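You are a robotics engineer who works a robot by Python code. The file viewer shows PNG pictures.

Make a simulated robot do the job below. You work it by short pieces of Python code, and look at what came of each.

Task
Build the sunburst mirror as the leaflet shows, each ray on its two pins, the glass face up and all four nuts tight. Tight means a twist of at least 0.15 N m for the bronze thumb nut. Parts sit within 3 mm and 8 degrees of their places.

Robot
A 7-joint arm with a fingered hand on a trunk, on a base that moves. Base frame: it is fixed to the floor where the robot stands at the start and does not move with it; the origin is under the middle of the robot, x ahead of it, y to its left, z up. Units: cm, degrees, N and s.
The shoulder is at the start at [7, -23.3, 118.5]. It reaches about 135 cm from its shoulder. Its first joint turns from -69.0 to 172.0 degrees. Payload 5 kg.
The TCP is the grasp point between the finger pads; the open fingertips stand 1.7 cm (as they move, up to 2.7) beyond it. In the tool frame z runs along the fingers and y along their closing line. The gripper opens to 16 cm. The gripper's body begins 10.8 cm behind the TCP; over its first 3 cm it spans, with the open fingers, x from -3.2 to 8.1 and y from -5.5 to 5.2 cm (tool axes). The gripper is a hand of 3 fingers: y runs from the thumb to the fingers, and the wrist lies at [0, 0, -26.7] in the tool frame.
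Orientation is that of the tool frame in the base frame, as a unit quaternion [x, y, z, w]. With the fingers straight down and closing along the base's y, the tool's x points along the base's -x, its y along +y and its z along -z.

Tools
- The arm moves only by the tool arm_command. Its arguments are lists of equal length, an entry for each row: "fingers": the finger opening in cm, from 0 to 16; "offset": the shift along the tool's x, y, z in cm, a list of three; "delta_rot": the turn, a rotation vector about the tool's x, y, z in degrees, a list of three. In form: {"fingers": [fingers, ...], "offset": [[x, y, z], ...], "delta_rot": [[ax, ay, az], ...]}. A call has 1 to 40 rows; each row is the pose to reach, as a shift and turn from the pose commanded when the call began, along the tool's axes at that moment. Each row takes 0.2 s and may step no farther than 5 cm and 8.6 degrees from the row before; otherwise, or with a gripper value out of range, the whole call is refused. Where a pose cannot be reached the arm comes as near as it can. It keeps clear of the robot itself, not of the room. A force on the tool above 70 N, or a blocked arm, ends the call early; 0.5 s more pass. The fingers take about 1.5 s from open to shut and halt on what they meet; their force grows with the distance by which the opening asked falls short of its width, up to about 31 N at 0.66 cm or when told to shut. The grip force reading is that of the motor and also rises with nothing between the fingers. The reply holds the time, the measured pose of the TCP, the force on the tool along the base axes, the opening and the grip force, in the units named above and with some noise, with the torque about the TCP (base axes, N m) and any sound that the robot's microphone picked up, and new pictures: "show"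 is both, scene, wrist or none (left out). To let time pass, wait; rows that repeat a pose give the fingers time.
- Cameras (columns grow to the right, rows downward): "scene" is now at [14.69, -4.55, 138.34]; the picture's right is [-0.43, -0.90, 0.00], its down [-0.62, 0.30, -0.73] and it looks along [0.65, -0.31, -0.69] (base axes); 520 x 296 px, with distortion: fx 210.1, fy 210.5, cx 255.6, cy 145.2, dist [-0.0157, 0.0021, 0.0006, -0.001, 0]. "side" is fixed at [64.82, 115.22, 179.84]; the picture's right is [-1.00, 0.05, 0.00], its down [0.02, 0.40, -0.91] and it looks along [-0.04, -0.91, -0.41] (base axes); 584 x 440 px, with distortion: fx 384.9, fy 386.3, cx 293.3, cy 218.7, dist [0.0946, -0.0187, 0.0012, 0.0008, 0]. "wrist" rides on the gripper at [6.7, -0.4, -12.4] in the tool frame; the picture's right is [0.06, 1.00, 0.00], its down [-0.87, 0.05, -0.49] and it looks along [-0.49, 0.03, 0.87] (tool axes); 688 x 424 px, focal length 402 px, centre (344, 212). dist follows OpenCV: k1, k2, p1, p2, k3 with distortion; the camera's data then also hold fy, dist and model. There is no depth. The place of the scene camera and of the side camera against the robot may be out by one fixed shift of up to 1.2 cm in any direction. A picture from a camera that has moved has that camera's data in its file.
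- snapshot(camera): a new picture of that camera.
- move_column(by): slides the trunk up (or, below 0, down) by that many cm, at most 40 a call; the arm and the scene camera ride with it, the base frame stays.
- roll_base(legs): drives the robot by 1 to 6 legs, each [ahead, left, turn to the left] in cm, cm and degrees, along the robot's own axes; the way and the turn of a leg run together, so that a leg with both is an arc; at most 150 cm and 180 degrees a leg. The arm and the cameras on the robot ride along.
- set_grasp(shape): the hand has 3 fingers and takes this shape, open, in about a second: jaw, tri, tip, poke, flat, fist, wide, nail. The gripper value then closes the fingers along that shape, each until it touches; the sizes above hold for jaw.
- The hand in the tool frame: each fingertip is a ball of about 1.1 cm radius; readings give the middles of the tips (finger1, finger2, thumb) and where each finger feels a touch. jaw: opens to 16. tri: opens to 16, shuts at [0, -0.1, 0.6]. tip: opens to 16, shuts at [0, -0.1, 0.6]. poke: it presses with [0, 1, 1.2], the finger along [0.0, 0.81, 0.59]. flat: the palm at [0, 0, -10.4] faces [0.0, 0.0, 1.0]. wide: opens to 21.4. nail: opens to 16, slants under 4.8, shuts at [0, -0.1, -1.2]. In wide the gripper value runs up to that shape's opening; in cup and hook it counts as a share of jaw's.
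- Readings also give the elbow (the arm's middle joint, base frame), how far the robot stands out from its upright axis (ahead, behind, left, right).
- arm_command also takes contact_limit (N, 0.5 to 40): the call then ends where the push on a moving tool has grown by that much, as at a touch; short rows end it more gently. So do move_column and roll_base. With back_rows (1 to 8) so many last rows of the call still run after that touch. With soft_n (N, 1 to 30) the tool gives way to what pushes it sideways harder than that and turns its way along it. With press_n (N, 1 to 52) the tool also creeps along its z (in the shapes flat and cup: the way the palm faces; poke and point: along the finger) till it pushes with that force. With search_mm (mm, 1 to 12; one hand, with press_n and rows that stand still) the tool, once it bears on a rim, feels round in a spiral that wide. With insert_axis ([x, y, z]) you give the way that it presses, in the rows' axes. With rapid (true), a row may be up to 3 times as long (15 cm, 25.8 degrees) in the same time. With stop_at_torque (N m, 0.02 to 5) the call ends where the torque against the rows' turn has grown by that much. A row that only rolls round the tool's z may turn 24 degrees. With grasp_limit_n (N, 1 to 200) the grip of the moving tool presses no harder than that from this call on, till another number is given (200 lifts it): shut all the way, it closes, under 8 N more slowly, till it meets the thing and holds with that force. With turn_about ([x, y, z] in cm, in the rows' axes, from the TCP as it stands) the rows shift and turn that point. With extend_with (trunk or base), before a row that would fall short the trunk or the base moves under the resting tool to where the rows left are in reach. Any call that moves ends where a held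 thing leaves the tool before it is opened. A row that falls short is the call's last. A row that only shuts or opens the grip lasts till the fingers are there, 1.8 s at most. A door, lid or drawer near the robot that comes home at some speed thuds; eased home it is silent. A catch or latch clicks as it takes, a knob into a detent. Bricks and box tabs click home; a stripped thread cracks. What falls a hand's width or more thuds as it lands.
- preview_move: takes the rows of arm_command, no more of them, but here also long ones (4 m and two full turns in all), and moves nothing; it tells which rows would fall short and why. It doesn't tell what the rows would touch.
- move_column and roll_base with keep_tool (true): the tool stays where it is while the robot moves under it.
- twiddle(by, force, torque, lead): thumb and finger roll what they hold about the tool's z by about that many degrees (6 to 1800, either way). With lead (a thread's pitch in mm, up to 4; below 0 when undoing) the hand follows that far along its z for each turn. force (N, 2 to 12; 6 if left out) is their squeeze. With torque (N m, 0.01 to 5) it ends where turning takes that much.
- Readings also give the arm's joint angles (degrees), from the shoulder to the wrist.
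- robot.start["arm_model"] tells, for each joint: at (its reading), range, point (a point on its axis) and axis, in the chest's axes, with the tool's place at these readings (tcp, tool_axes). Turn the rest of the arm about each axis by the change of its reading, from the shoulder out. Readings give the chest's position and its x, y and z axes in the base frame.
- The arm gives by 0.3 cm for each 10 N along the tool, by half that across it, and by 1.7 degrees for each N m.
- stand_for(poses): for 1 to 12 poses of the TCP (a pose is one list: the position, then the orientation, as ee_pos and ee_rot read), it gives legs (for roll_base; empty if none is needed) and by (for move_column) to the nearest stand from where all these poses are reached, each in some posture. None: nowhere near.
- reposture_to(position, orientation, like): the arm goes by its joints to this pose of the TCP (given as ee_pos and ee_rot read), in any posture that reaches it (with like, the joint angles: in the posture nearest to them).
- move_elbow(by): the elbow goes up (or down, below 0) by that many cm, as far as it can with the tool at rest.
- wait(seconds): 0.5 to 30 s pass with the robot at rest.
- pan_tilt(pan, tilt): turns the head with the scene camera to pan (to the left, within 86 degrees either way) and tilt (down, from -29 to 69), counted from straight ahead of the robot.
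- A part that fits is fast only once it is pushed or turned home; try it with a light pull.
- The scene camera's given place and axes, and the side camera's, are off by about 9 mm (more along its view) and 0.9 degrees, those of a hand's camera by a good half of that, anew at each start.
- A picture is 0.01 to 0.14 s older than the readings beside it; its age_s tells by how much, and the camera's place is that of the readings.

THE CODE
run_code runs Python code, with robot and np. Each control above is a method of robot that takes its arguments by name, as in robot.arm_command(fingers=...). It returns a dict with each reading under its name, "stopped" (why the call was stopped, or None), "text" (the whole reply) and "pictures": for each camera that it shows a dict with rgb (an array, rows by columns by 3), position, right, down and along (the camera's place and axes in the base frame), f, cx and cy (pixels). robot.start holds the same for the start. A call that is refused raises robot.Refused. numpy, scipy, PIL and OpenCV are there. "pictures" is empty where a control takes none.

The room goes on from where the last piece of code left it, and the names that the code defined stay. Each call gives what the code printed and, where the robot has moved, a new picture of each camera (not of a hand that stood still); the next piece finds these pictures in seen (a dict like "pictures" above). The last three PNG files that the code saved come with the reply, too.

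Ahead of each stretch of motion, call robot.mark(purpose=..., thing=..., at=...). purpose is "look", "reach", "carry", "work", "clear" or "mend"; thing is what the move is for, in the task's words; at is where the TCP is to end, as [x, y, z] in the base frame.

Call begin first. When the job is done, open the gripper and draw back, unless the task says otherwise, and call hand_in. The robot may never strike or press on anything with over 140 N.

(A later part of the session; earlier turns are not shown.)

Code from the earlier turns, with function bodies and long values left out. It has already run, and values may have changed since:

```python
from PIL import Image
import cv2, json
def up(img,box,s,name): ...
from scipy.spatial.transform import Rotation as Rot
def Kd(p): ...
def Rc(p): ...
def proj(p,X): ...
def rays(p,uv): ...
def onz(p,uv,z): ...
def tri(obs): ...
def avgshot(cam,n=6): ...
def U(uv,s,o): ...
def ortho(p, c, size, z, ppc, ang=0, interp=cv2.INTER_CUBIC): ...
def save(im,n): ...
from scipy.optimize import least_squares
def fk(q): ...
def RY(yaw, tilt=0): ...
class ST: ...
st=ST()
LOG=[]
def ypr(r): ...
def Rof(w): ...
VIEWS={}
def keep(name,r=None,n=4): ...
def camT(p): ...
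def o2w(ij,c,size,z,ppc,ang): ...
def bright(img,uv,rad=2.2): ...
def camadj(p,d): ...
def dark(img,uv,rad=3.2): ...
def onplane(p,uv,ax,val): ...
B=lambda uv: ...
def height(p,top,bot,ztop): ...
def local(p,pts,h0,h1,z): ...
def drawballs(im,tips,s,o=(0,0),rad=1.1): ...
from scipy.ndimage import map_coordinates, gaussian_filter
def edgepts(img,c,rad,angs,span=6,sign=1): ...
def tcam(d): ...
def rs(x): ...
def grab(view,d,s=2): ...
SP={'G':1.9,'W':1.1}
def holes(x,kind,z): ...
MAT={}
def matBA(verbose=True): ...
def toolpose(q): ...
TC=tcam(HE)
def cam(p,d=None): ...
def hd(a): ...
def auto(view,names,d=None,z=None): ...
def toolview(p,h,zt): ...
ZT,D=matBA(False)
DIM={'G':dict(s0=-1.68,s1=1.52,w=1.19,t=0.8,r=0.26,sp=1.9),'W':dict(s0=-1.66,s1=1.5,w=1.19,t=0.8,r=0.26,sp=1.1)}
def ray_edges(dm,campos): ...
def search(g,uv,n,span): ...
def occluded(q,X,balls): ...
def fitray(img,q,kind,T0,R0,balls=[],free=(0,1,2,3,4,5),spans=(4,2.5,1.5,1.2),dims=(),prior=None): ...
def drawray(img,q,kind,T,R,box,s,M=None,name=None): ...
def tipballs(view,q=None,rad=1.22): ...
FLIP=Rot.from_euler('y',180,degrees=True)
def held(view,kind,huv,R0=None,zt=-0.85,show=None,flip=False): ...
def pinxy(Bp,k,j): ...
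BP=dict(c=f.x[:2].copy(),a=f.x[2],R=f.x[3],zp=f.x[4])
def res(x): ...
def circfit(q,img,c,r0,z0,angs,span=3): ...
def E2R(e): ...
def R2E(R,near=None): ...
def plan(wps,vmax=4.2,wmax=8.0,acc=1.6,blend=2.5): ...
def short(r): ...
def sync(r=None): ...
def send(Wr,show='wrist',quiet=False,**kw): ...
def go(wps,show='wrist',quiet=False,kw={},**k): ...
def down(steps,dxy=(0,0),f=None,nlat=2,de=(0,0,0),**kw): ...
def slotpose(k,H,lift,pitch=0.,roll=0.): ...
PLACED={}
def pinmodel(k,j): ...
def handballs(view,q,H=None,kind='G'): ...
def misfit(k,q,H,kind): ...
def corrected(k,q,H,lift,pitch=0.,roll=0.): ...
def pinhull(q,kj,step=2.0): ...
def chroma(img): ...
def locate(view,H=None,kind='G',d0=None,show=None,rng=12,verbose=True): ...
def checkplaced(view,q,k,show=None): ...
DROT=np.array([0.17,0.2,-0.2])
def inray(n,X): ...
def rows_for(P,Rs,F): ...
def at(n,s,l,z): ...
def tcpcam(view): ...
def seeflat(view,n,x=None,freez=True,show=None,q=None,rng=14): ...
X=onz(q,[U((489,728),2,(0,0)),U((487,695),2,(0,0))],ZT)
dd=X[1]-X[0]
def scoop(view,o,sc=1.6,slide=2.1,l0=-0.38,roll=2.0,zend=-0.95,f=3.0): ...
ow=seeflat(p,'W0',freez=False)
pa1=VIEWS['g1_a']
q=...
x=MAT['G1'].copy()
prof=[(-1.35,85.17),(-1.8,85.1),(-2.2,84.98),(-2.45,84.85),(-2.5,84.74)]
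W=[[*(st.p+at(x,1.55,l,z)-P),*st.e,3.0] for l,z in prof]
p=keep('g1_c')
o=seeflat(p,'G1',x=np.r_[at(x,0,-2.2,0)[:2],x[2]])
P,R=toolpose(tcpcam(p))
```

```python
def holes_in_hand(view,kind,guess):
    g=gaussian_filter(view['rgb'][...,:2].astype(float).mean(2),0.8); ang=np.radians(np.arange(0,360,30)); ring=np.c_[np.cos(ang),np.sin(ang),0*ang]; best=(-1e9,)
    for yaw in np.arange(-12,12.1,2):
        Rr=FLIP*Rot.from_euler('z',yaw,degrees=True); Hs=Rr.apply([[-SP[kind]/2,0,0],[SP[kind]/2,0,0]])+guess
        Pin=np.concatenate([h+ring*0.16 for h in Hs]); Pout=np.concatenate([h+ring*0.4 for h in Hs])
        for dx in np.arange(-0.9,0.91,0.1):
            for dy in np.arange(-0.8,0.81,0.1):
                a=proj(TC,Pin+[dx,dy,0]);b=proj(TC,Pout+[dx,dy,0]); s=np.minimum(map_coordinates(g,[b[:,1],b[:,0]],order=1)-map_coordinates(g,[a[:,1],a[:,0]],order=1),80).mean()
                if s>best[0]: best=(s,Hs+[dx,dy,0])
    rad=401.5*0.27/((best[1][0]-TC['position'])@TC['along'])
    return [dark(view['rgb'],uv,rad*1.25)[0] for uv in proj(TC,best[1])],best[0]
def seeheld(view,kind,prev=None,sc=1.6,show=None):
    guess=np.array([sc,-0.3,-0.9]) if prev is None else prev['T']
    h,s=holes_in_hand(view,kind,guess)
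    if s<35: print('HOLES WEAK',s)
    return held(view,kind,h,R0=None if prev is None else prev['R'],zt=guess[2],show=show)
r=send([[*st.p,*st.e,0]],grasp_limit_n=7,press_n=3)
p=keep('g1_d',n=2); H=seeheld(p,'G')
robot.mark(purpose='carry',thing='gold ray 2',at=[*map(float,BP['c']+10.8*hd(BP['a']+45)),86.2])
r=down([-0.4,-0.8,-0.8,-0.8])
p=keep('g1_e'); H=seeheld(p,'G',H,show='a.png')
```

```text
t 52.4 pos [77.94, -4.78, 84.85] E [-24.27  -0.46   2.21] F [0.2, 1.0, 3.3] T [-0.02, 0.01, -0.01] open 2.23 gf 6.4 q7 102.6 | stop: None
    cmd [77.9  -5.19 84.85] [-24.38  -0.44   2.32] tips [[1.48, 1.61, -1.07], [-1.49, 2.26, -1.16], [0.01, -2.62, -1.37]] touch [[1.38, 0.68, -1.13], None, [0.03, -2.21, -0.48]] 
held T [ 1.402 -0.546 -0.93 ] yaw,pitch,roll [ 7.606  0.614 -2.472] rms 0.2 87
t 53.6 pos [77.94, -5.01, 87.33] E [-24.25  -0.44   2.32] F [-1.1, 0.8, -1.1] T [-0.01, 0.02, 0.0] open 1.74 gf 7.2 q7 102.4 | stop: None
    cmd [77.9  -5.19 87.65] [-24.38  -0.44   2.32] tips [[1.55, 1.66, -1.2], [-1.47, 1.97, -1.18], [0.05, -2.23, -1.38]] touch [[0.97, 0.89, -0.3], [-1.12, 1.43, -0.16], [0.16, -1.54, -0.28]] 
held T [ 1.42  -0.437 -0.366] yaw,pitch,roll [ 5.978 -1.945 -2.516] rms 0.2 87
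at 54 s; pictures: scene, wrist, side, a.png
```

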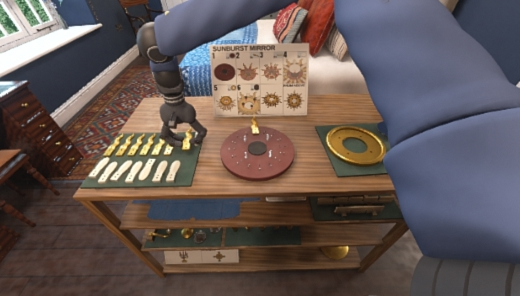

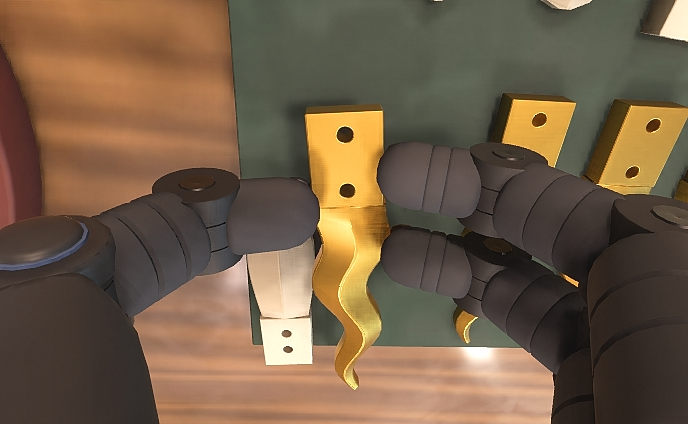

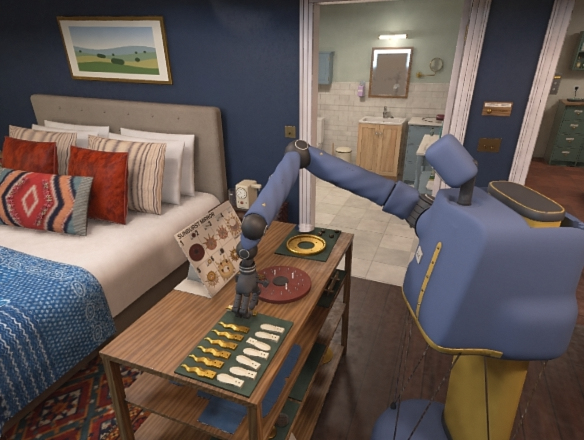

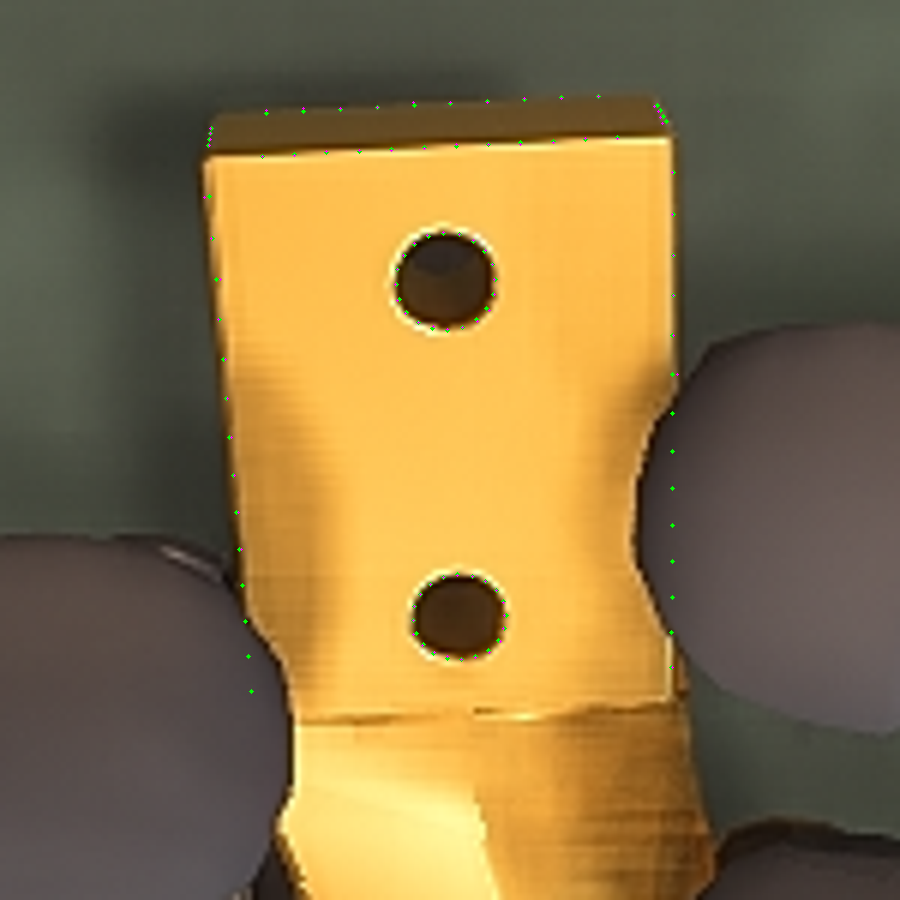

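```python
PLACED[0]=dict(T=np.r_[BP['c']+(BP['R']+0.01)*hd(BP['a'])-0.04*hd(BP['a']+90),BP['z0']+0.96],R=Rot.from_euler('z',BP['a']+1.2,degrees=True))
def pintop_in_hole(view,q,k,j,rng):
    """bright pin tip inside a seated ray's dark hole -> pixel"""
    X=pinxy(BP,k,j); uv=proj(q,X)[0]; sc=401.5/((X-q['position'])@q['along']); img=view['rgb'].astype(float)
    g=gaussian_filter(img[...,:2].mean(2),0.6); ang=np.radians(np.arange(0,360,20)); ring=np.c_[np.cos(ang),np.sin(ang),0*ang]
    Xh=PLACED[k]['T']+PLACED[k]['R'].apply([(j-0.5)*SP['GW'[k%2]],0,0])
    a=proj(q,Xh+ring*0.2); b=proj(q,Xh+ring*0.33); best=None
    for rg,stp in((rng,0.5),(0.6,0.1)):
        sx,sy=np.meshgrid(np.arange(-rg,rg+.01,stp),np.arange(-rg,rg+.01,stp)); sh=np.c_[sx.ravel(),sy.ravel()]+(0 if best is None else best)
        def smp(P): P=P[None]+sh[:,None]; return map_coordinates(g,[P[...,1],P[...,0]],order=1,mode='nearest')
        s=np.clip(smp(b)-smp(a),-60,150).mean(1); i=np.argmax(s); best=sh[i]
    if s[i]<30: return None
    # refine on the rim
    uvh=proj(q,Xh)[0]+best; E=proj(q,Xh+ring*DIM['GW'[k%2]]['r'])+best; A=[];bb=[]
    for e in E:
        n=(e-uvh)/np.linalg.norm(e-uvh); o,ss=search(img,e,n,1.5); A.append(n); bb.append(o)
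    f=least_squares(lambda x:np.array(A)@x[:2]+x[2]-np.array(bb),[0,0,0],loss='cauchy',f_scale=0.3)
    return Xh,uvh+f.x[:2]
def locate(view,H=None,kind='G',d0=None,show=None,rng=12,verbose=True,skip=()):
    img=view['rgb'].astype(float); d=np.r_[DROT,0,0,0] if d0 is None else np.array(d0,float)
    q=cam(view,d); B=handballs(view,q,H,kind); ch=chroma(img)
    for k,pl in PLACED.items(): pass
    def inside(uv,m=10): return m<uv[0]<688-m and m<uv[1]<424-m
    def front(X): return (X-q['position'])@q['along']>4
    pins=[(k,j) for k in range(16) for j in(0,1) if k not in PLACED and k not in skip and front(pinxy(BP,k,j)) and inside(proj(q,pinxy(BP,k,j)-[0,0,.45])[0],12) and not occluded(q,pinxy(BP,k,j),B) and not occluded(q,pinxy(BP,k,j)-[0,0,.9],B)]
    hls=[(k,j) for k in PLACED for j in(0,1) if k not in skip and front(pinxy(BP,k,j)) and inside(proj(q,pinxy(BP,k,j))[0],13) and not occluded(q,pinxy(BP,k,j),[(c,r_+0.2) for c,r_ in B])]
    def prior(x): return np.r_[(x[:3]-DROT)/[0.18,0.18,0.25],x[3:]/0.15]
    for rg,stp in((rng,0.5),(2.5,0.15)):
        q=cam(view,d); obs=[]
        for kj in pins:
            hl=pinhull(q,kj); uv=np.array([h[1] for h in hl]); n=np.array([h[2] for h in hl]); w=np.array([h[3] for h in hl])
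            sx,sy=np.meshgrid(np.arange(-rg,rg+.01,stp),np.arange(-rg,rg+.01,stp)); sh=np.c_[sx.ravel(),sy.ravel()]
            def smp(o): P=uv[None]+o*n[None]+sh[:,None]; return map_coordinates(ch,[P[...,1],P[...,0]],order=1,mode='nearest')
            sc=(np.clip(smp(-1.1)-smp(1.1),-0.12,0.12)*w).sum(1)/w.sum(); i=np.argmax(sc); X=pinxy(BP,*kj)-[0,0,0.4]
            if sc[i]>0.025: obs.append((X,proj(q,X)[0]+sh[i],0.4,kj))
        for kj in hls:
            a=pintop_in_hole(view,q,*kj,rg)
            if a is not None: obs.append((a[0],a[1],0.6,('h',)+kj))
        X=np.array([o[0] for o in obs]); UV=np.array([o[1] for o in obs]); sg=np.array([o[2] for o in obs])[:,None]
        f=least_squares(lambda x:np.r_[((proj(cam(view,x),X)-UV)/sg).ravel(),prior(x)],d,loss='soft_l1',f_scale=1.5); d=f.x
    q=cam(view,d); e=(proj(q,X)-UV)
    if verbose: print('locate d',d.round(2),' '.join('%s:%.1f,%.1f'%(''.join(map(str,o[3][:-1]))+'.'+str(o[3][-1]),*ee) for o,ee in zip(obs,e)))
    view['pinobs']=(X,UV,[o[3] for o in obs]); view['d']=d
    if show:
        im=np.array(Image.fromarray(view['rgb'][:260]).resize((688*2,260*2),Image.BICUBIC))
        for kj in pins:
            for h in pinhull(q,kj): cv2.circle(im,tuple(((h[1]+0.5)*2).round().astype(int).tolist()),0,(0,255,0),-1)
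        for o in obs: cv2.circle(im,tuple(((proj(q,o[0])[0]+0.5)*2).round().astype(int).tolist()),2,(0,255,255),-1)
        save(im,show)
    return d,q
def slotyaw(k):
    th=BP['a']+22.5*k; return th-360 if th>245 else th
def report(k,view,kind,H,show=None):
    H=seeheld(view,kind,H); d,q=locate(view,H,kind,show=show); m,e=misfit(k,q,H,kind)
    print('MISFIT rad/tang/lift',m.round(2).tolist(),'ypr',e.round(1)); return H,q,m,e
k=2; P,R=slotpose(k,H,1.4,pitch=-1); e=R2E(R,slotyaw(k)); print(P,e)
sync()
r=go([(*st.p[:2]+[-0.2,-1.0],89.2,*(st.e+[4,0,0]),0),(*P[:2]+[0.1,0.6],89.2,*e,0),(*P,*e,0)],acc=1.2,blend=[1.5,1.2])
p=keep('g1_f'); H,q,m,ee=report(k,p,'G',H,'a.png')
```

```text
[ 75.319 -23.412  87.773] [18.073  1.2    2.404]
t 56.1 pos [75.41, -23.2, 87.89] E [18.33  1.24  2.41] F [-0.6, 0.6, -0.1] T [-0.03, -0.01, 0.02] open 1.72 gf 6.6 q7 47.1 | stop: None
    cmd [ 75.32 -23.41  87.77] [18.07  1.2   2.4 ] tips [[1.55, 1.66, -1.2], [-1.45, 2.03, -1.26], [0.05, -2.23, -1.38]] touch [[1.13, 0.85, -0.29], [-1.16, 1.41, -0.14], [-0.05, -1.51, -0.26]] 
held T [ 1.422 -0.413 -0.354] yaw,pitch,roll [ 5.732 -2.655 -0.684] rms 0.35 86
locate d [ 0.14  0.28 -0.24 -0.17 -0.18 -0.06] 1.0:0.3,0.1 1.1:-0.2,-0.8 3.0:-0.2,-0.2 3.1:0.2,0.4 h0.0:-0.3,-0.0 h0.1:0.1,0.5
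MISFIT rad/tang/lift [[-0.09, 0.15, 1.41], [-0.1, 0.14, 1.46]] ypr [-0.3 -1.5  2.1]
at 56 s; pictures: scene, wrist, side, a.png
```

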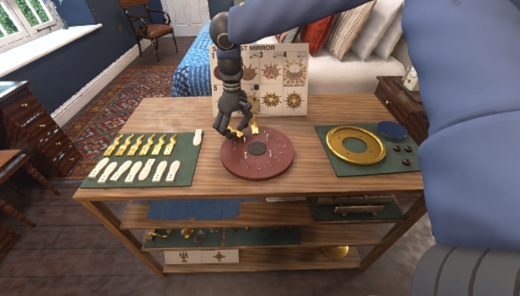

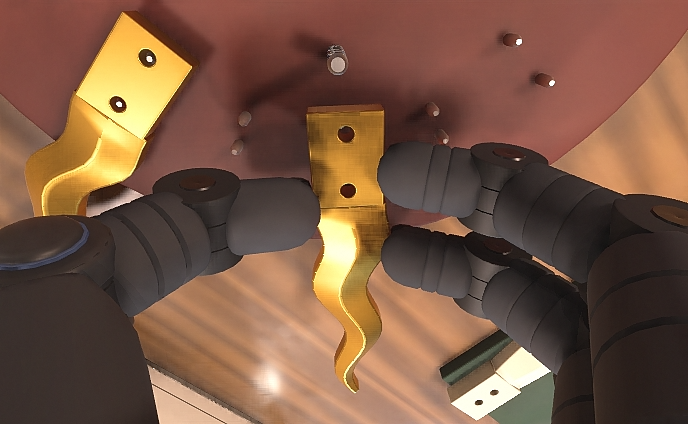

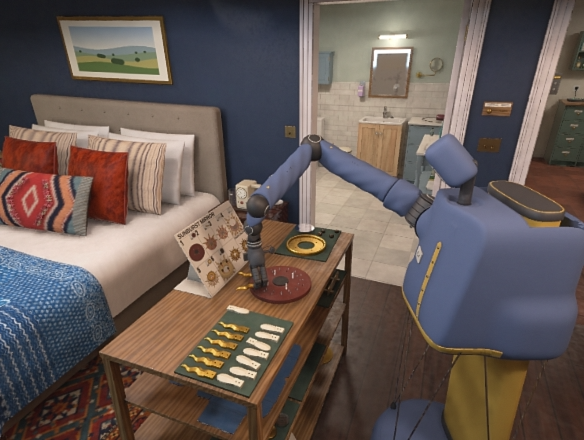

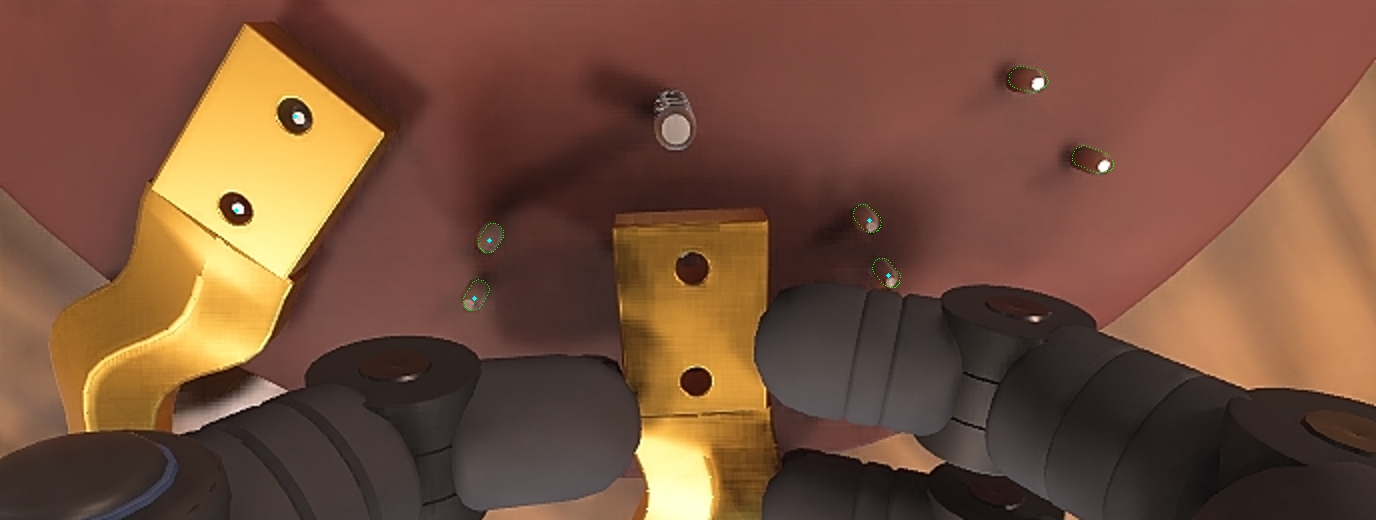

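```python
def insert(k,q,H,m,lift=0.12,pitch=-0.5,roll=0.,limit=2.5,fix=0.7):
    P,R=toolpose(q); Rw=R*H['R']; e=Rw.as_euler('ZYX',degrees=True)
    pt=e[1]+fix*(pitch-e[1]); rl=e[2]+fix*(roll-e[2]); l0=m[:,2].mean()
    ls=[]; l=l0
    while l>lift+0.02:
        l=max(lift,l-(0.18 if l>1.15 else 0.13)); ls.append(l)
    W=[]
    for i,l in enumerate(ls):
        Pn,en=corrected(k,q,H,l,pt,rl)
        if i==0 and l0>1.25: a=0.7; Pn[:2]=st.p[:2]+a*(Pn[:2]-st.p[:2]); en=st.e+a*(en-st.e)
        W.append([*Pn,*en,0])
    return send(W,contact_limit=limit)
r=insert(k,q,H,m)
p=keep('g1_g'); H,q,m,ee=report(k,p,'G',H,'a.png')
```

```text
t 58.3 pos [75.4, -23.51, 86.56] E [18.2   1.59  0.95] F [0.4, 1.0, -0.3] T [-0.01, 0.01, -0.01] open 1.72 gf 6.9 q7 47.4 | stop: None
    cmd [ 75.46 -23.48  86.44] [18.27  1.72  0.89] tips [[1.41, 1.59, -1.11], [-1.45, 2.03, -1.26], [0.05, -2.23, -1.38]] touch [[1.13, 0.95, -0.32], [-1.03, 1.37, -0.2], [0.03, -1.49, -0.29]] 
held T [ 1.431 -0.404 -0.38 ] yaw,pitch,roll [ 5.892 -2.899 -1.243] rms 0.3 77
locate d [-0.01  0.16  0.09 -0.01  0.01 -0.14] 1.0:0.6,0.7 1.1:0.9,0.1 3.0:-0.6,-0.2 h0.0:-0.6,-0.7 h0.1:-0.6,-0.1
MISFIT rad/tang/lift [[0.0, -0.05, 0.05], [0.0, -0.05, 0.09]] ypr [ 0.2 -1.3 -0.1]
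at 58 s; pictures: scene, wrist, side, a.png
```

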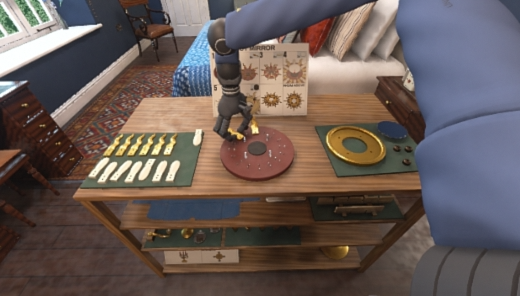

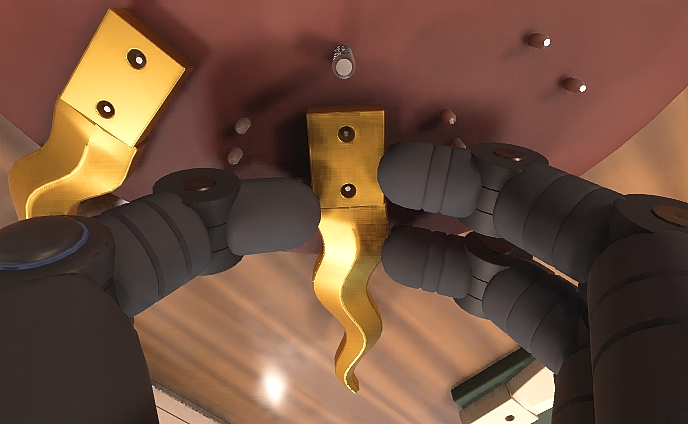

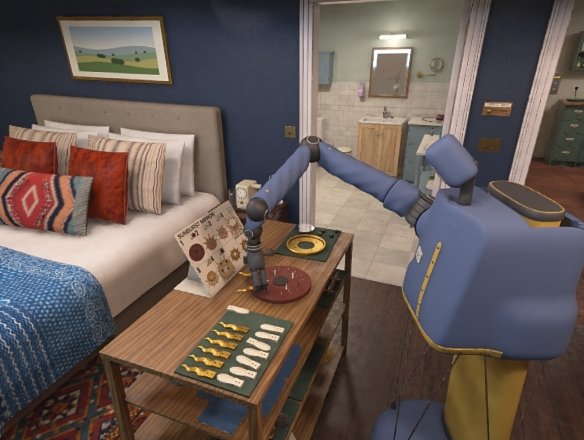

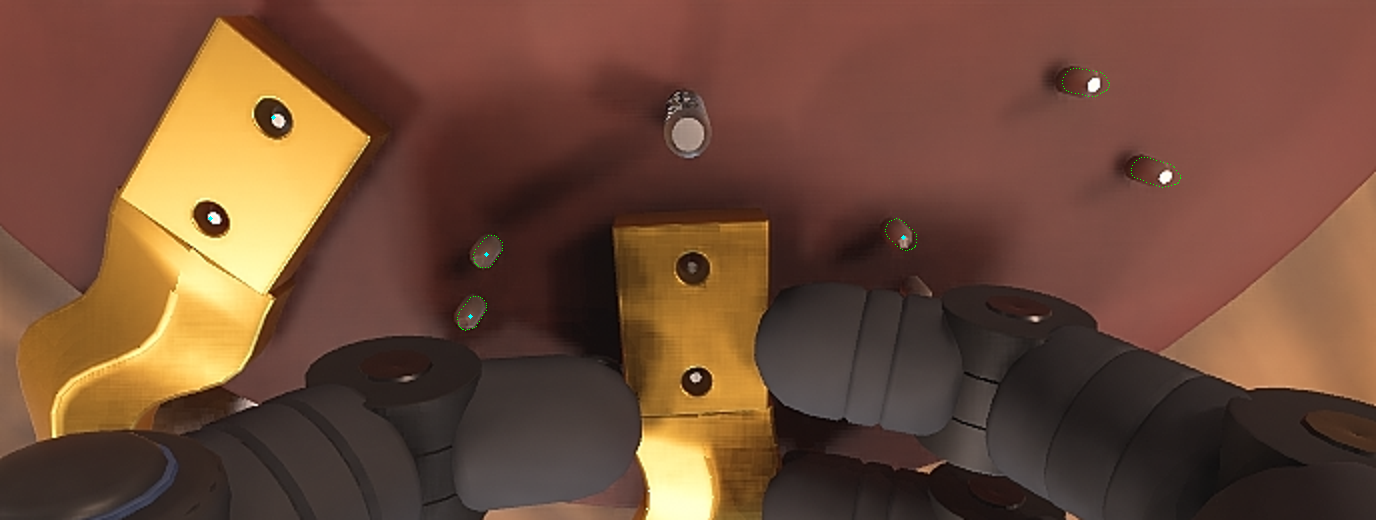

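```python
def topdisc(lum,q,X,rg,stp,r_in=0.055,r_out=0.135,c0=(0,0)):
    ang=np.radians(np.arange(0,360,30)); ring=np.c_[np.cos(ang),np.sin(ang),0*ang]
    a=proj(q,np.r_[X+ring*r_in,X+ring[::2]*r_in*0.4]); b=proj(q,X+ring*r_out); best=np.array(c0,float)
    for rg_,st_ in((rg,stp),(0.6,0.1)):
        sx,sy=np.meshgrid(np.arange(-rg_,rg_+.01,st_),np.arange(-rg_,rg_+.01,st_)); sh=np.c_[sx.ravel(),sy.ravel()]+best
        def smp(P): P=P[None]+sh[:,None]; return map_coordinates(lum,[P[...,1],P[...,0]],order=1,mode='nearest')
        A=smp(a);Bv=smp(b); s=A.mean(1)-0.5*Bv.mean(1)-0.5*Bv.max(1); i=np.argmax(s); best=sh[i]
    uv=proj(q,X)[0]+best; sc=401.5/((X-q['position'])@q['along']); x0,y0=uv.round().astype(int); yy,xx=np.mgrid[y0-7:y0+8,x0-7:x0+8]
    w=lum[np.clip(yy,0,423),np.clip(xx,0,687)]; mk=np.hypot(xx-uv[0],yy-uv[1])<0.135*sc; hi=A[i].mean(); lo=np.median(Bv[i])
    ww=np.clip((w-lo)/(hi-lo+1e-6)*2.5-0.9,0,1)*mk
    if ww.sum()>0: uv=np.array([(ww*xx).sum(),(ww*yy).sum()])/ww.sum()
    return uv,s[i]
def locate(view,H=None,kind='G',d0=None,show=None,rng=12,verbose=True,skip=()):
    img=view['rgb'].astype(float); d=np.r_[DROT,0,0,0] if d0 is None else np.array(d0,float)
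    q=cam(view,d); B=handballs(view,q,H,kind); ch=chroma(img); lum=gaussian_filter(img[...,1:].mean(2),0.5); lumb=gaussian_filter(img[...,2],0.5)
    def inside(uv,m=10): return m<uv[0]<688-m and m<uv[1]<424-m
    def front(X): return (X-q['position'])@q['along']>4
    pins=[(k,j) for k in range(16) for j in(0,1) if k not in PLACED and k not in skip and front(pinxy(BP,k,j)) and inside(proj(q,pinxy(BP,k,j))[0],9) and not occluded(q,pinxy(BP,k,j),B)]
    hls=[(k,j) for k in PLACED for j in(0,1) if k not in skip and front(pinxy(BP,k,j)) and inside(proj(q,pinxy(BP,k,j))[0],11) and not occluded(q,pinxy(BP,k,j),[(c,r_+0.1) for c,r_ in B])]
    def prior(x): return np.r_[(x[:3]-DROT)/[0.18,0.18,0.25],x[3:]/0.15]
    for rg,stp in((rng,0.5),(2.5,0.25)):
        q=cam(view,d); obs=[]
        for kj in pins:
            X=pinxy(BP,*kj); uv,s=topdisc(lum,q,X,rg,stp)
            if s>(22 if rg>3 else 14): obs.append((X,uv,0.3 if s>35 else 0.5,('t',)+kj)); continue
            hl=pinhull(q,kj); uv=np.array([h[1] for h in hl]); n=np.array([h[2] for h in hl]); w=np.array([h[3] for h in hl])
            sx,sy=np.meshgrid(np.arange(-rg,rg+.01,stp),np.arange(-rg,rg+.01,stp)); sh=np.c_[sx.ravel(),sy.ravel()]
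            def smp(o): P=uv[None]+o*n[None]+sh[:,None]; return map_coordinates(ch,[P[...,1],P[...,0]],order=1,mode='nearest')
            sc=(np.clip(smp(-1.1)-smp(1.1),-0.12,0.12)*w).sum(1)/w.sum(); i=np.argmax(sc); X=pinxy(BP,*kj)-[0,0,0.4]
            if sc[i]>0.03: obs.append((X,proj(q,X)[0]+sh[i],0.6,('p',)+kj))
        for kj in hls:
            a=pintop_in_hole(view,q,*kj,rg)
            if a is None: continue
            X=pinxy(BP,*kj); uv,s=topdisc(lum,q,X,2.5,0.25,c0=a[1]-proj(q,a[0])[0])
            if s>30: obs.append((X,uv,0.3,('T',)+kj))
            else: obs.append((a[0],a[1],0.9,('h',)+kj))
        X=np.array([o[0] for o in obs]); UV=np.array([o[1] for o in obs]); sg=np.array([o[2] for o in obs])[:,None]
        f=least_squares(lambda x:np.r_[((proj(cam(view,x),X)-UV)/sg).ravel(),prior(x)],d,loss='soft_l1',f_scale=1.5); d=f.x
    q=cam(view,d); e=(proj(q,X)-UV)
    if verbose: print('locate d',d.round(2),' '.join('%s:%.1f,%.1f'%(''.join(map(str,o[3][:-1]))+'.'+str(o[3][-1]),*ee) for o,ee in zip(obs,e)))
    view['pinobs']=(X,UV,[o[3] for o in obs],sg); view['d']=d
    if show:
        im=np.array(Image.fromarray(view['rgb'][:260]).resize((688*2,260*2),Image.BICUBIC))
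        for o in obs: cv2.circle(im,tuple(((proj(q,o[0])[0]+0.5)*2).round().astype(int).tolist()),2,(0,200,0),-1)
        save(im,show)
    return d,q
for v in('g1_f','g1_g'):
    Hh=seeheld(VIEWS[v],'G',H); d,q=locate(VIEWS[v],Hh); print(misfit(2,q,Hh,'G')[0])
def seated(view,k,show=None):
    kind='GW'[k%2]; th=BP['a']+22.5*k
    PLACED[k]=dict(T=np.r_[BP['c']+BP['R']*hd(th),BP['z0']+0.96],R=Rot.from_euler('z',th,degrees=True))
    d,q=locate(view,None,skip=(k,)); o=checkplaced(view,q,k,show)
    y=o['R'].as_euler('ZYX',degrees=True)[0]; PLACED[k]=dict(T=np.r_[o['T'][:2],BP['z0']+0.96],R=Rot.from_euler('z',y,degrees=True),lift=o['T'][2]-BP['z0']-0.96)
    return o
def release(name,k,dz=((0.02,2.4),(0.12,3.0),(0.3,3.0)),show='b.png'):
    r=send([[*(st.p+[0,0,z]),*st.e,f] for z,f in dz]); p=keep(name); return seated(p,k,show)
robot.mark(purpose='clear',thing='gold ray 2',at=[*map(float,st.p+[0,0,2.5])])
o=release('g1_h',2)
def tohover(n,sc=1.6,l0=-0.38,zc=89.0,via=None,f=3.0,roll=1.0,zh=86.5):
    x=MAT[n]; a=x[2]; 
    wp=[(*(st.p[:2]),zc,*st.e,f)]+(via or [])+[(*at(n,sc,l0-0.8,zc-0.3),a,0,roll,f),(*at(n,sc,l0,zh),a,0,roll,f)]
    return go(wp,acc=1.3,blend=1.6)
if abs(PLACED[2]['lift'])<0.15:
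    robot.mark(purpose='reach',thing='gold ray 3',at=[*map(float,at('G2',1.6,-2.6,84.8))])
    r=tohover('G2'); p=keep('g2_a'); o=seeflat(p,'G2')
```

```text
held T [ 1.423 -0.413 -0.355] yaw,pitch,roll [ 5.734 -2.715 -0.644] rms 0.35 86
locate d [ 0.14  0.27 -0.11 -0.2  -0.17  0.  ] p1.0:-0.3,0.0 t1.1:-0.0,-0.1 t3.0:-0.2,0.1 t3.1:0.1,-0.0 t4.0:0.1,-0.1 t4.1:-0.1,0.0 T0.0:0.1,0.0 T0.1:-0.0,0.1
[[-0.112  0.18   1.472]
 [-0.113  0.175  1.523]]
held T [ 1.431 -0.404 -0.38 ] yaw,pitch,roll [ 5.892 -2.899 -1.243] rms 0.3 77
locate d [ 0.2   0.15 -0.01 -0.05  0.   -0.01] t1.0:-0.5,-0.1 t1.1:-3.5,0.7 t3.0:0.1,0.1 t4.0:0.2,-0.1 t4.1:-0.2,-0.1 T0.0:0.3,-0.2 T0.1:0.1,0.2
[[-0.014 -0.012  0.19 ]
 [-0.014 -0.01   0.235]]
t 59.8 pos [75.49, -23.56, 86.88] E [18.2   1.59  0.95] F [0.0, -0.3, -0.3] T [-0.02, 0.01, -0.01] open 2.74 gf 0.1 q7 47.4 | stop: None
    cmd [ 75.46 -23.48  86.74] [18.27  1.72  0.89] tips [[1.49, 2.5, -1.11], [-1.48, 2.5, -1.15], [0.04, -2.71, -1.25]] touch None 
locate d [ 0.08  0.16 -0.03 -0.12  0.1  -0.02] p1.0:0.0,0.5 p1.1:-0.2,-0.0 t3.0:0.1,0.0 t4.0:0.1,-0.1 t4.1:-0.2,-0.0 T0.0:0.1,-0.1 T0.1:-0.1,0.1
slot 2 radial -0.00 tang -0.05 lift 0.06 ypr [ 0.2 -0.2 -0.7] rms 0.24 88
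t 62.3 pos [80.7, 0.92, 86.77] E [-23.9    0.05   0.81] F [0.2, -0.1, -1.0] T [0.0, 0.04, 0.04] open 2.78 gf 0.0 q7 99.7 | stop: None
    cmd [80.57  0.77 86.5 ] [-24.07   0.     1.  ] tips [[1.49, 2.5, -1.11], [-1.48, 2.5, -1.15], [0.04, -2.71, -1.25]] touch None 
G2 at [ 79.26   1.67 -24.29] z 85.71 moved [-0.   -0.09 -0.22] rms 0.22 98
at 62 s; pictures: scene, wrist, side, b.png
```

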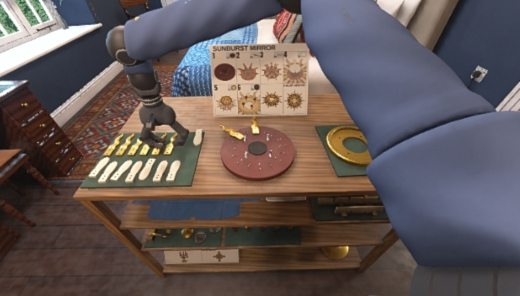

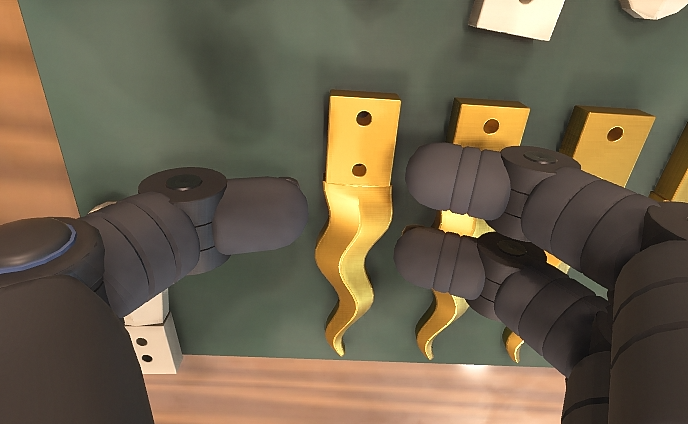

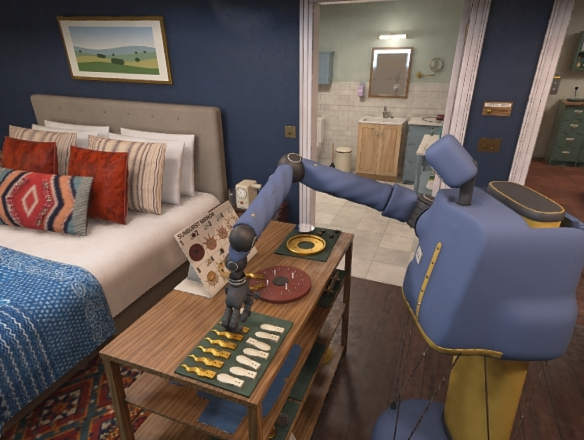

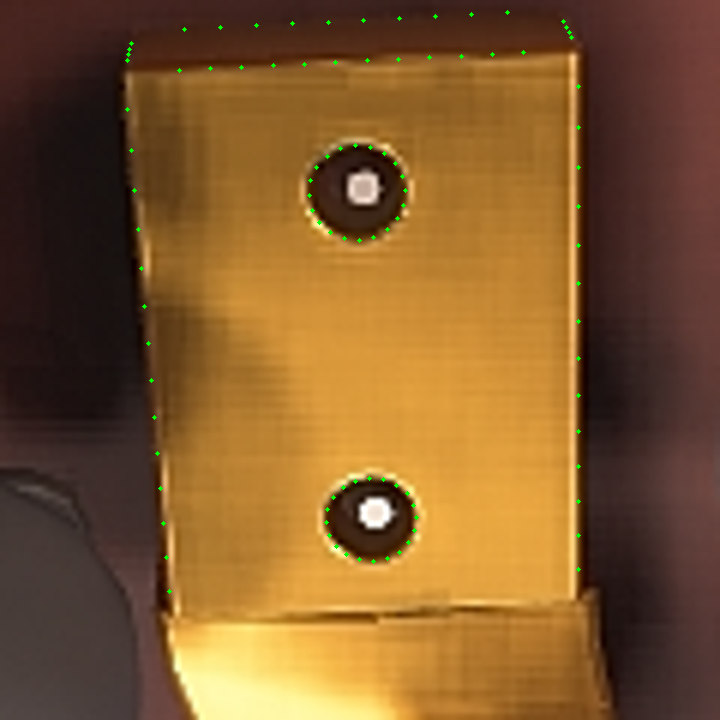

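```python
def scoop(view,o,sc=1.6,l0=-0.38,roll=1.3,f=3.0,prof=None):
    P,R=toolpose(tcpcam(view)); x=o['x']; zt=o['T'][2]; e_now=R2E(R,st.e[0]); de=np.array([x[2],0,roll])-e_now
    prof=prof or [(0,0.4),(0,-0.05),(0.05,-0.33),(0.4,-0.42),(0.9,-0.44),(1.4,-0.48),(1.9,-0.56),(2.35,-0.66),(2.55,-0.72),(2.4,-0.78),(2.25,-0.8)]
    W=[[*(st.p+at(x,sc,l0-a,zt+dz)-P),*(st.e+de*min(1,(i+1)/2)),f] for i,(a,dz) in enumerate(prof)]
    return send(W,contact_limit=8,show=None)
r=scoop(p,o)
if not r['stopped']:
    r=send([[*st.p,*st.e,3.0]]*2,press_n=2.5)
    p=keep('g2_b',n=2); H=seeheld(p,'G')
    r=send([[*st.p,*st.e,0]]*4,grasp_limit_n=8,press_n=2)
    p=keep('g2_c',n=2); H=seeheld(p,'G',H); up(p['rgb'],(120,30,620,380),2.8,'a.png')
```

```text
t 64.6 pos [79.72, -1.07, 85.24] E [-23.91  -0.41   1.38] F [0.5, 0.4, -0.3] T [0.02, -0.02, 0.0] open 2.99 gf 0.0 q7 100.2 | stop: stopped in row 9: the force on the tool changed by as much as was asked; the commanded pose now lies on the row's line, as far along as the tool got
    cmd [80.46  0.46 85.24] [-24.25  -0.31   1.42] tips [[1.54, 2.56, -1.24], [-1.53, 2.59, -1.15], [0.04, -2.71, -1.25]] touch None
at 65 s; pictures: scene, wrist, side
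```

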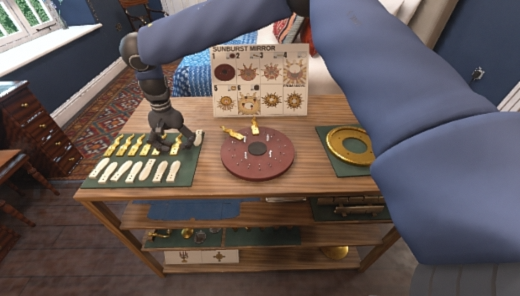

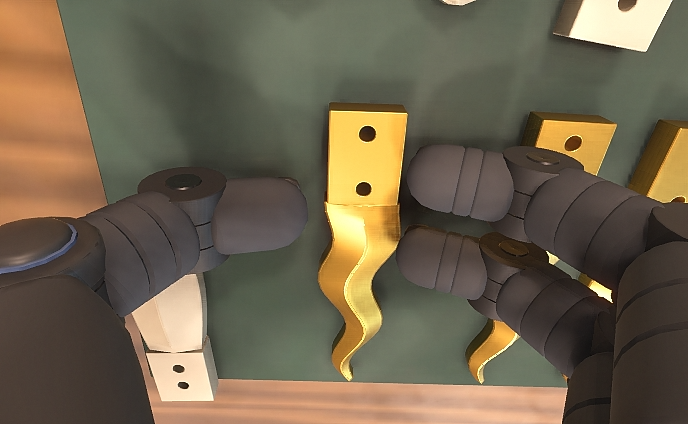

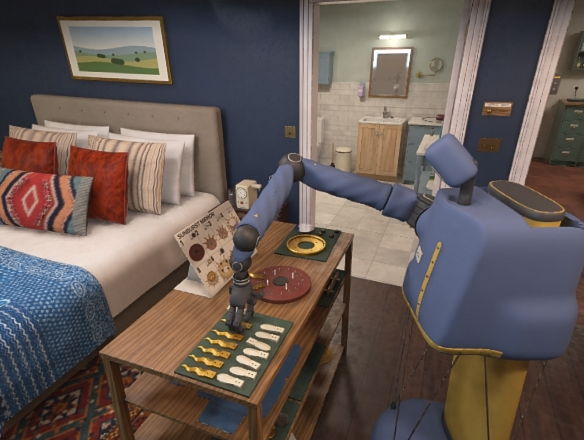

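```python
sync(); p=keep('g2_b',n=2); print(st.last['text'])
o2=seeflat(p,'G2',x=np.r_[at('G2',0,-2.0,0)[:2],MAT['G2'][2]]); P,R=toolpose(tcpcam(p)); print('TCP in G2',inray('G2',P),P[2]-o2['T'][2],'ray in tool',R.inv().apply(o2['T']-P))
q=tcpcam(p); X=onz(q,[(183,385),(179,369)],ZT); dd=X[1]-X[0]; MAT['W0']=np.r_[X.mean(0)[:2],np.degrees(np.arctan2(dd[1],dd[0]))]
ow=seeflat(p,'W0',freez=False); MAT['W0']=ow['x']; print('W0 tip in tool',R.inv().apply(at('W0',7.38,0,85.3)-P),inray('G2',at('W0',7.38,0,0)))
print([ (r['t'],r['chest position'][2]) for r in LOG[-8:]])
sc=avgshot('scene');up(sc['rgb'],(120,100,220,170),10,'a.png')
```

```text
t: 64.6
ee_pos: [79.72, -1.07, 85.24]
ee_rot: [0.207, 0.978, 0.011, 0.006]
ft_force: [0.5, 0.4, -0.3]
wrist_torque: [0.02, -0.02, 0.0]
opening: 2.99
grasp_force: 0.0
shape: nail
fingertips: [[1.54, 2.56, -1.24], [-1.53, 2.59, -1.15], [0.04, -2.71, -1.25]]
joint angles: [108.5, 18.1, -115.0, 95.1, -68.3, 14.9, 100.2]
elbow: [59.18, -37.61, 134.72]
joints allow a turn about the tool's z of: [70.0, -280.0]
trunk travel left (down, up): [-58.0, 36.0]
robot x, y, heading: [-0.24, -0.13, -0.0]
stands out: [85.8, 28.0, 28.0, 46.9]
chest position: [0.71, -0.2, 118.79]
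chest axes: [[1.0, -0.0003, -0.0054], [0.0003, 1.0, 0.0024], [0.0054, -0.0024, 1.0]]
head pan, tilt: [-25.6, 43.2]
stopped in row 9: the force on the tool changed by as much as was asked; the commanded pose now lies on the row's line, as far along as the tool got
G2 at [ 78.37  -0.3  -22.46] z 85.59 moved [-0.08 -0.24  1.61] rms 0.22 98
TCP in G2 [[ 1.523 -2.41 ]] -0.3782736697446438 ray in tool [ 1.501  0.168 -0.378]
W0 at [ 84.98 -11.12 158.69] z 85.64 moved [-0.03 -0.    1.13] rms 0.21 88
W0 tip in tool [-1.586 -7.374 -0.269] [[ 3.103 -9.79 ]]
[(51.5, 118.68), (52.4, 118.67), (53.6, 118.67), (56.1, 118.73), (58.3, 118.73), (59.8, 118.73), (62.3, 118.74), (64.6, 118.79)]
at 65 s; pictures: a.png
```

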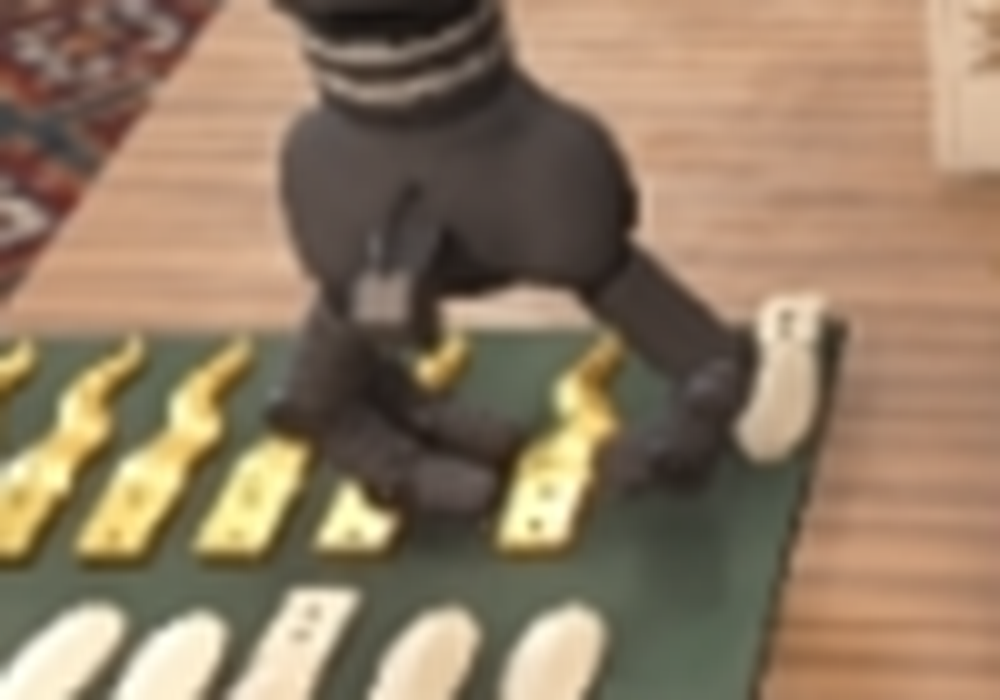

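```python
v=hd(st.e[0]+90); p0=st.p.copy()
r=send([[*(p0+np.r_[a*v,dz]),*st.e,3.0] for a,dz in((0.25,0),(0.32,-0.12),(0.32,-0.3))],show=None)
r=send([[*st.p,*st.e,3.0]]*2,press_n=2.5)
p=keep('g2_b',n=2); H=seeheld(p,'G')
r=send([[*st.p,*st.e,0]]*4,grasp_limit_n=8,press_n=2)
p=keep('g2_c',n=2); H=seeheld(p,'G',H); up(p['rgb'],(120,30,620,380),2.8,'a.png')
```

```text
t 65.5 pos [79.82, -0.56, 84.79] E [-23.91  -0.41   1.38] F [-0.3, 0.3, -0.5] T [-0.01, 0.0, 0.01] open 2.99 gf 0.0 q7 100.2 | stop: None
    cmd [79.85 -0.78 84.94] [-23.91  -0.41   1.38] tips [[1.54, 2.56, -1.24], [-1.53, 2.59, -1.15], [0.04, -2.71, -1.25]] touch None 
t 66.4 pos [79.77, -0.68, 84.76] E [-23.79  -0.37   1.6 ] F [-0.9, 0.1, 3.9] T [0.15, 0.0, 0.06] open 2.99 gf 0.1 q7 100.2 | stop: None
    cmd [79.85 -0.78 84.76] [-23.91  -0.41   1.38] tips [[1.48, 2.52, -1.15], [-1.53, 2.59, -1.15], [0.04, -2.71, -1.25]] touch [[1.5, 5.2, -0.87], None, None] 
held T [ 1.371 -0.14  -0.923] yaw,pitch,roll [ 1.461  0.106 -2.6  ] rms 0.24 98
t 67.9 pos [79.77, -0.67, 84.76] E [-23.79  -0.39   1.49] F [-0.7, 0.3, 2.8] T [-0.05, 0.0, -0.02] open 2.09 gf 8.3 q7 100.2 | stop: None
    cmd [79.85 -0.78 84.76] [-23.91  -0.41   1.38] tips [[1.55, 1.91, -1.22], [-1.51, 2.13, -1.2], [0.0, -2.29, -1.42]] touch [[1.53, 0.99, -1.0], [-1.33, 1.29, -0.81], [-0.19, -1.38, -0.83]] 
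held T [ 1.376 -0.254 -0.903] yaw,pitch,roll [ 1.185  0.212 -1.62 ] rms 0.2 87
at 68 s; pictures: scene, wrist, side, a.png
```

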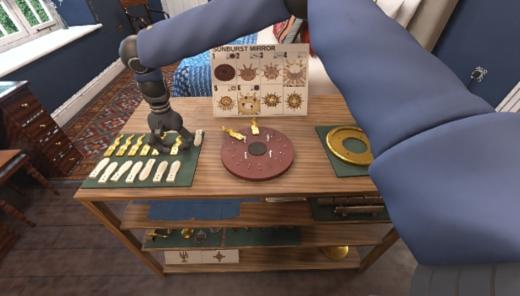

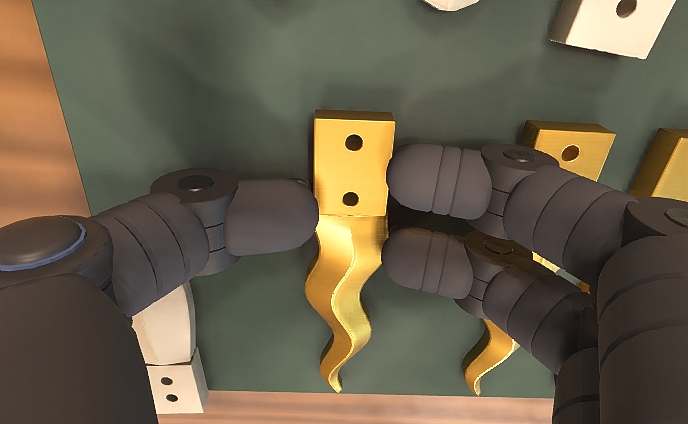

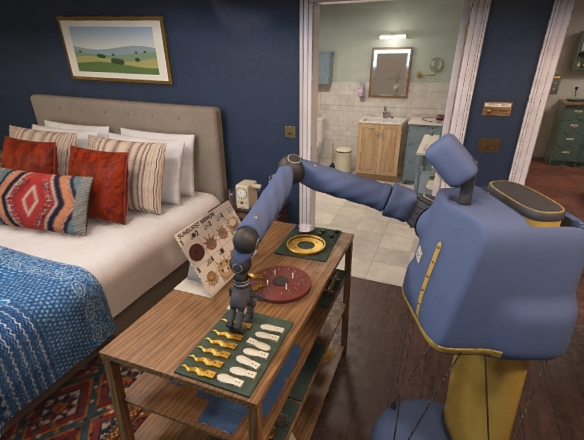

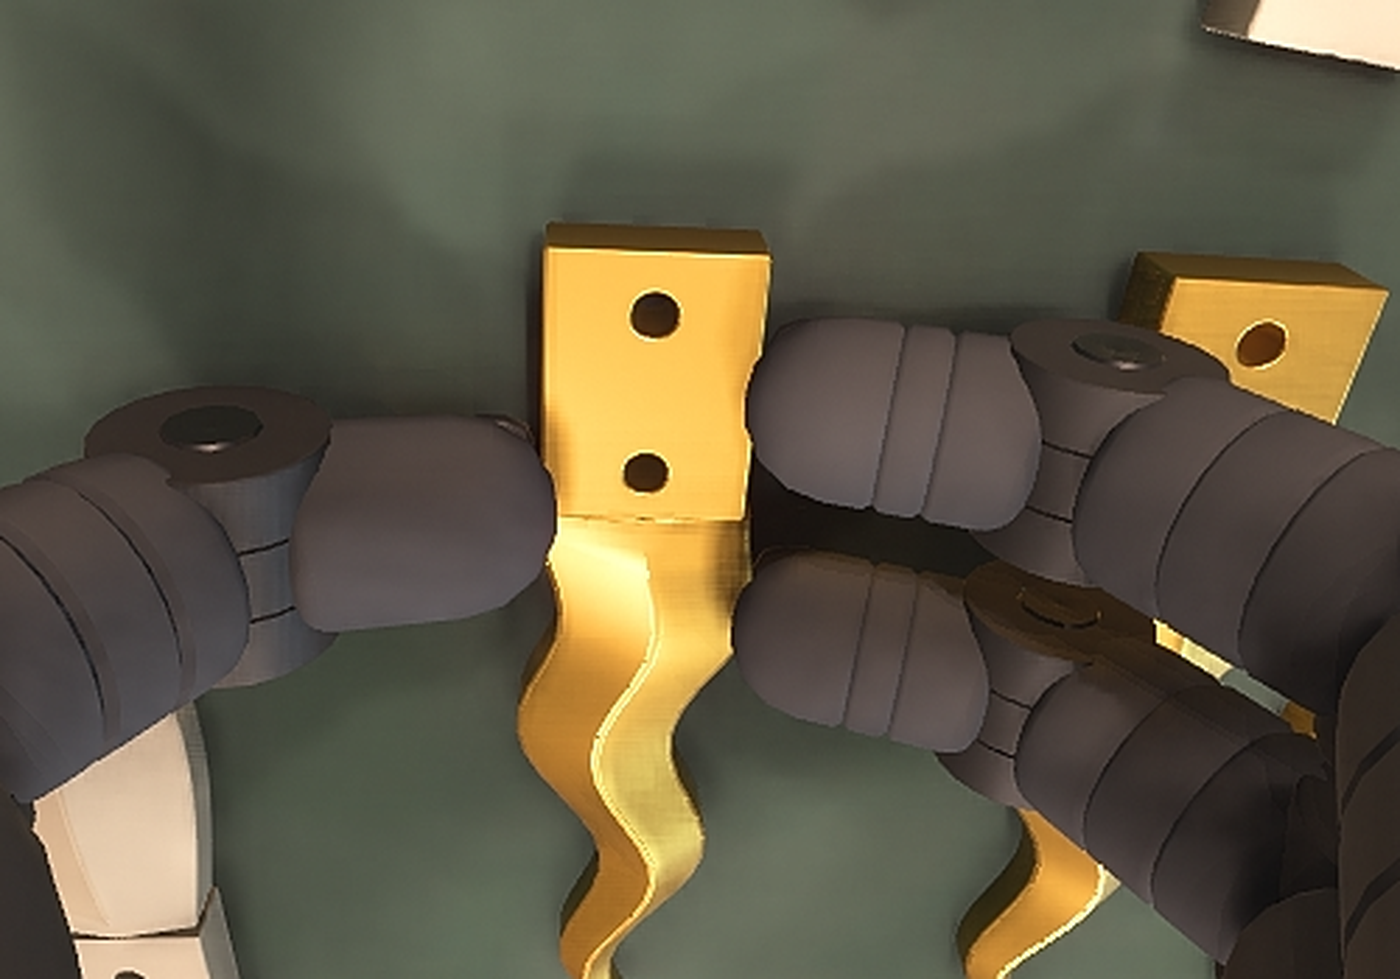

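```python
robot.mark(purpose='carry',thing='gold ray 3',at=[*map(float,BP['c']+10.8*hd(BP['a']+90)),86.4])
r=down([-0.15,-0.3,-0.5,-0.7,-0.7])
p=keep('g2_d'); H=seeheld(p,'G',H,show='a.png')
```

```text
t 69.3 pos [79.83, -0.61, 87.05] E [-23.79  -0.39   1.49] F [-0.4, -0.3, -0.5] T [0.01, 0.0, -0.03] open 1.88 gf 7.7 q7 100.1 | stop: None
    cmd [79.85 -0.78 87.11] [-23.91  -0.41   1.38] tips [[1.47, 1.86, -1.35], [-1.56, 1.98, -1.24], [0.03, -2.17, -1.29]] touch [[1.14, 1.08, -0.38], [-1.22, 1.38, -0.17], [-0.52, -1.35, -0.32]] 
held T [ 1.385 -0.245 -0.417] yaw,pitch,roll [ 1.822 -2.802 -3.985] rms 0.31 88
at 69 s; pictures: scene, wrist, side, a.png
```

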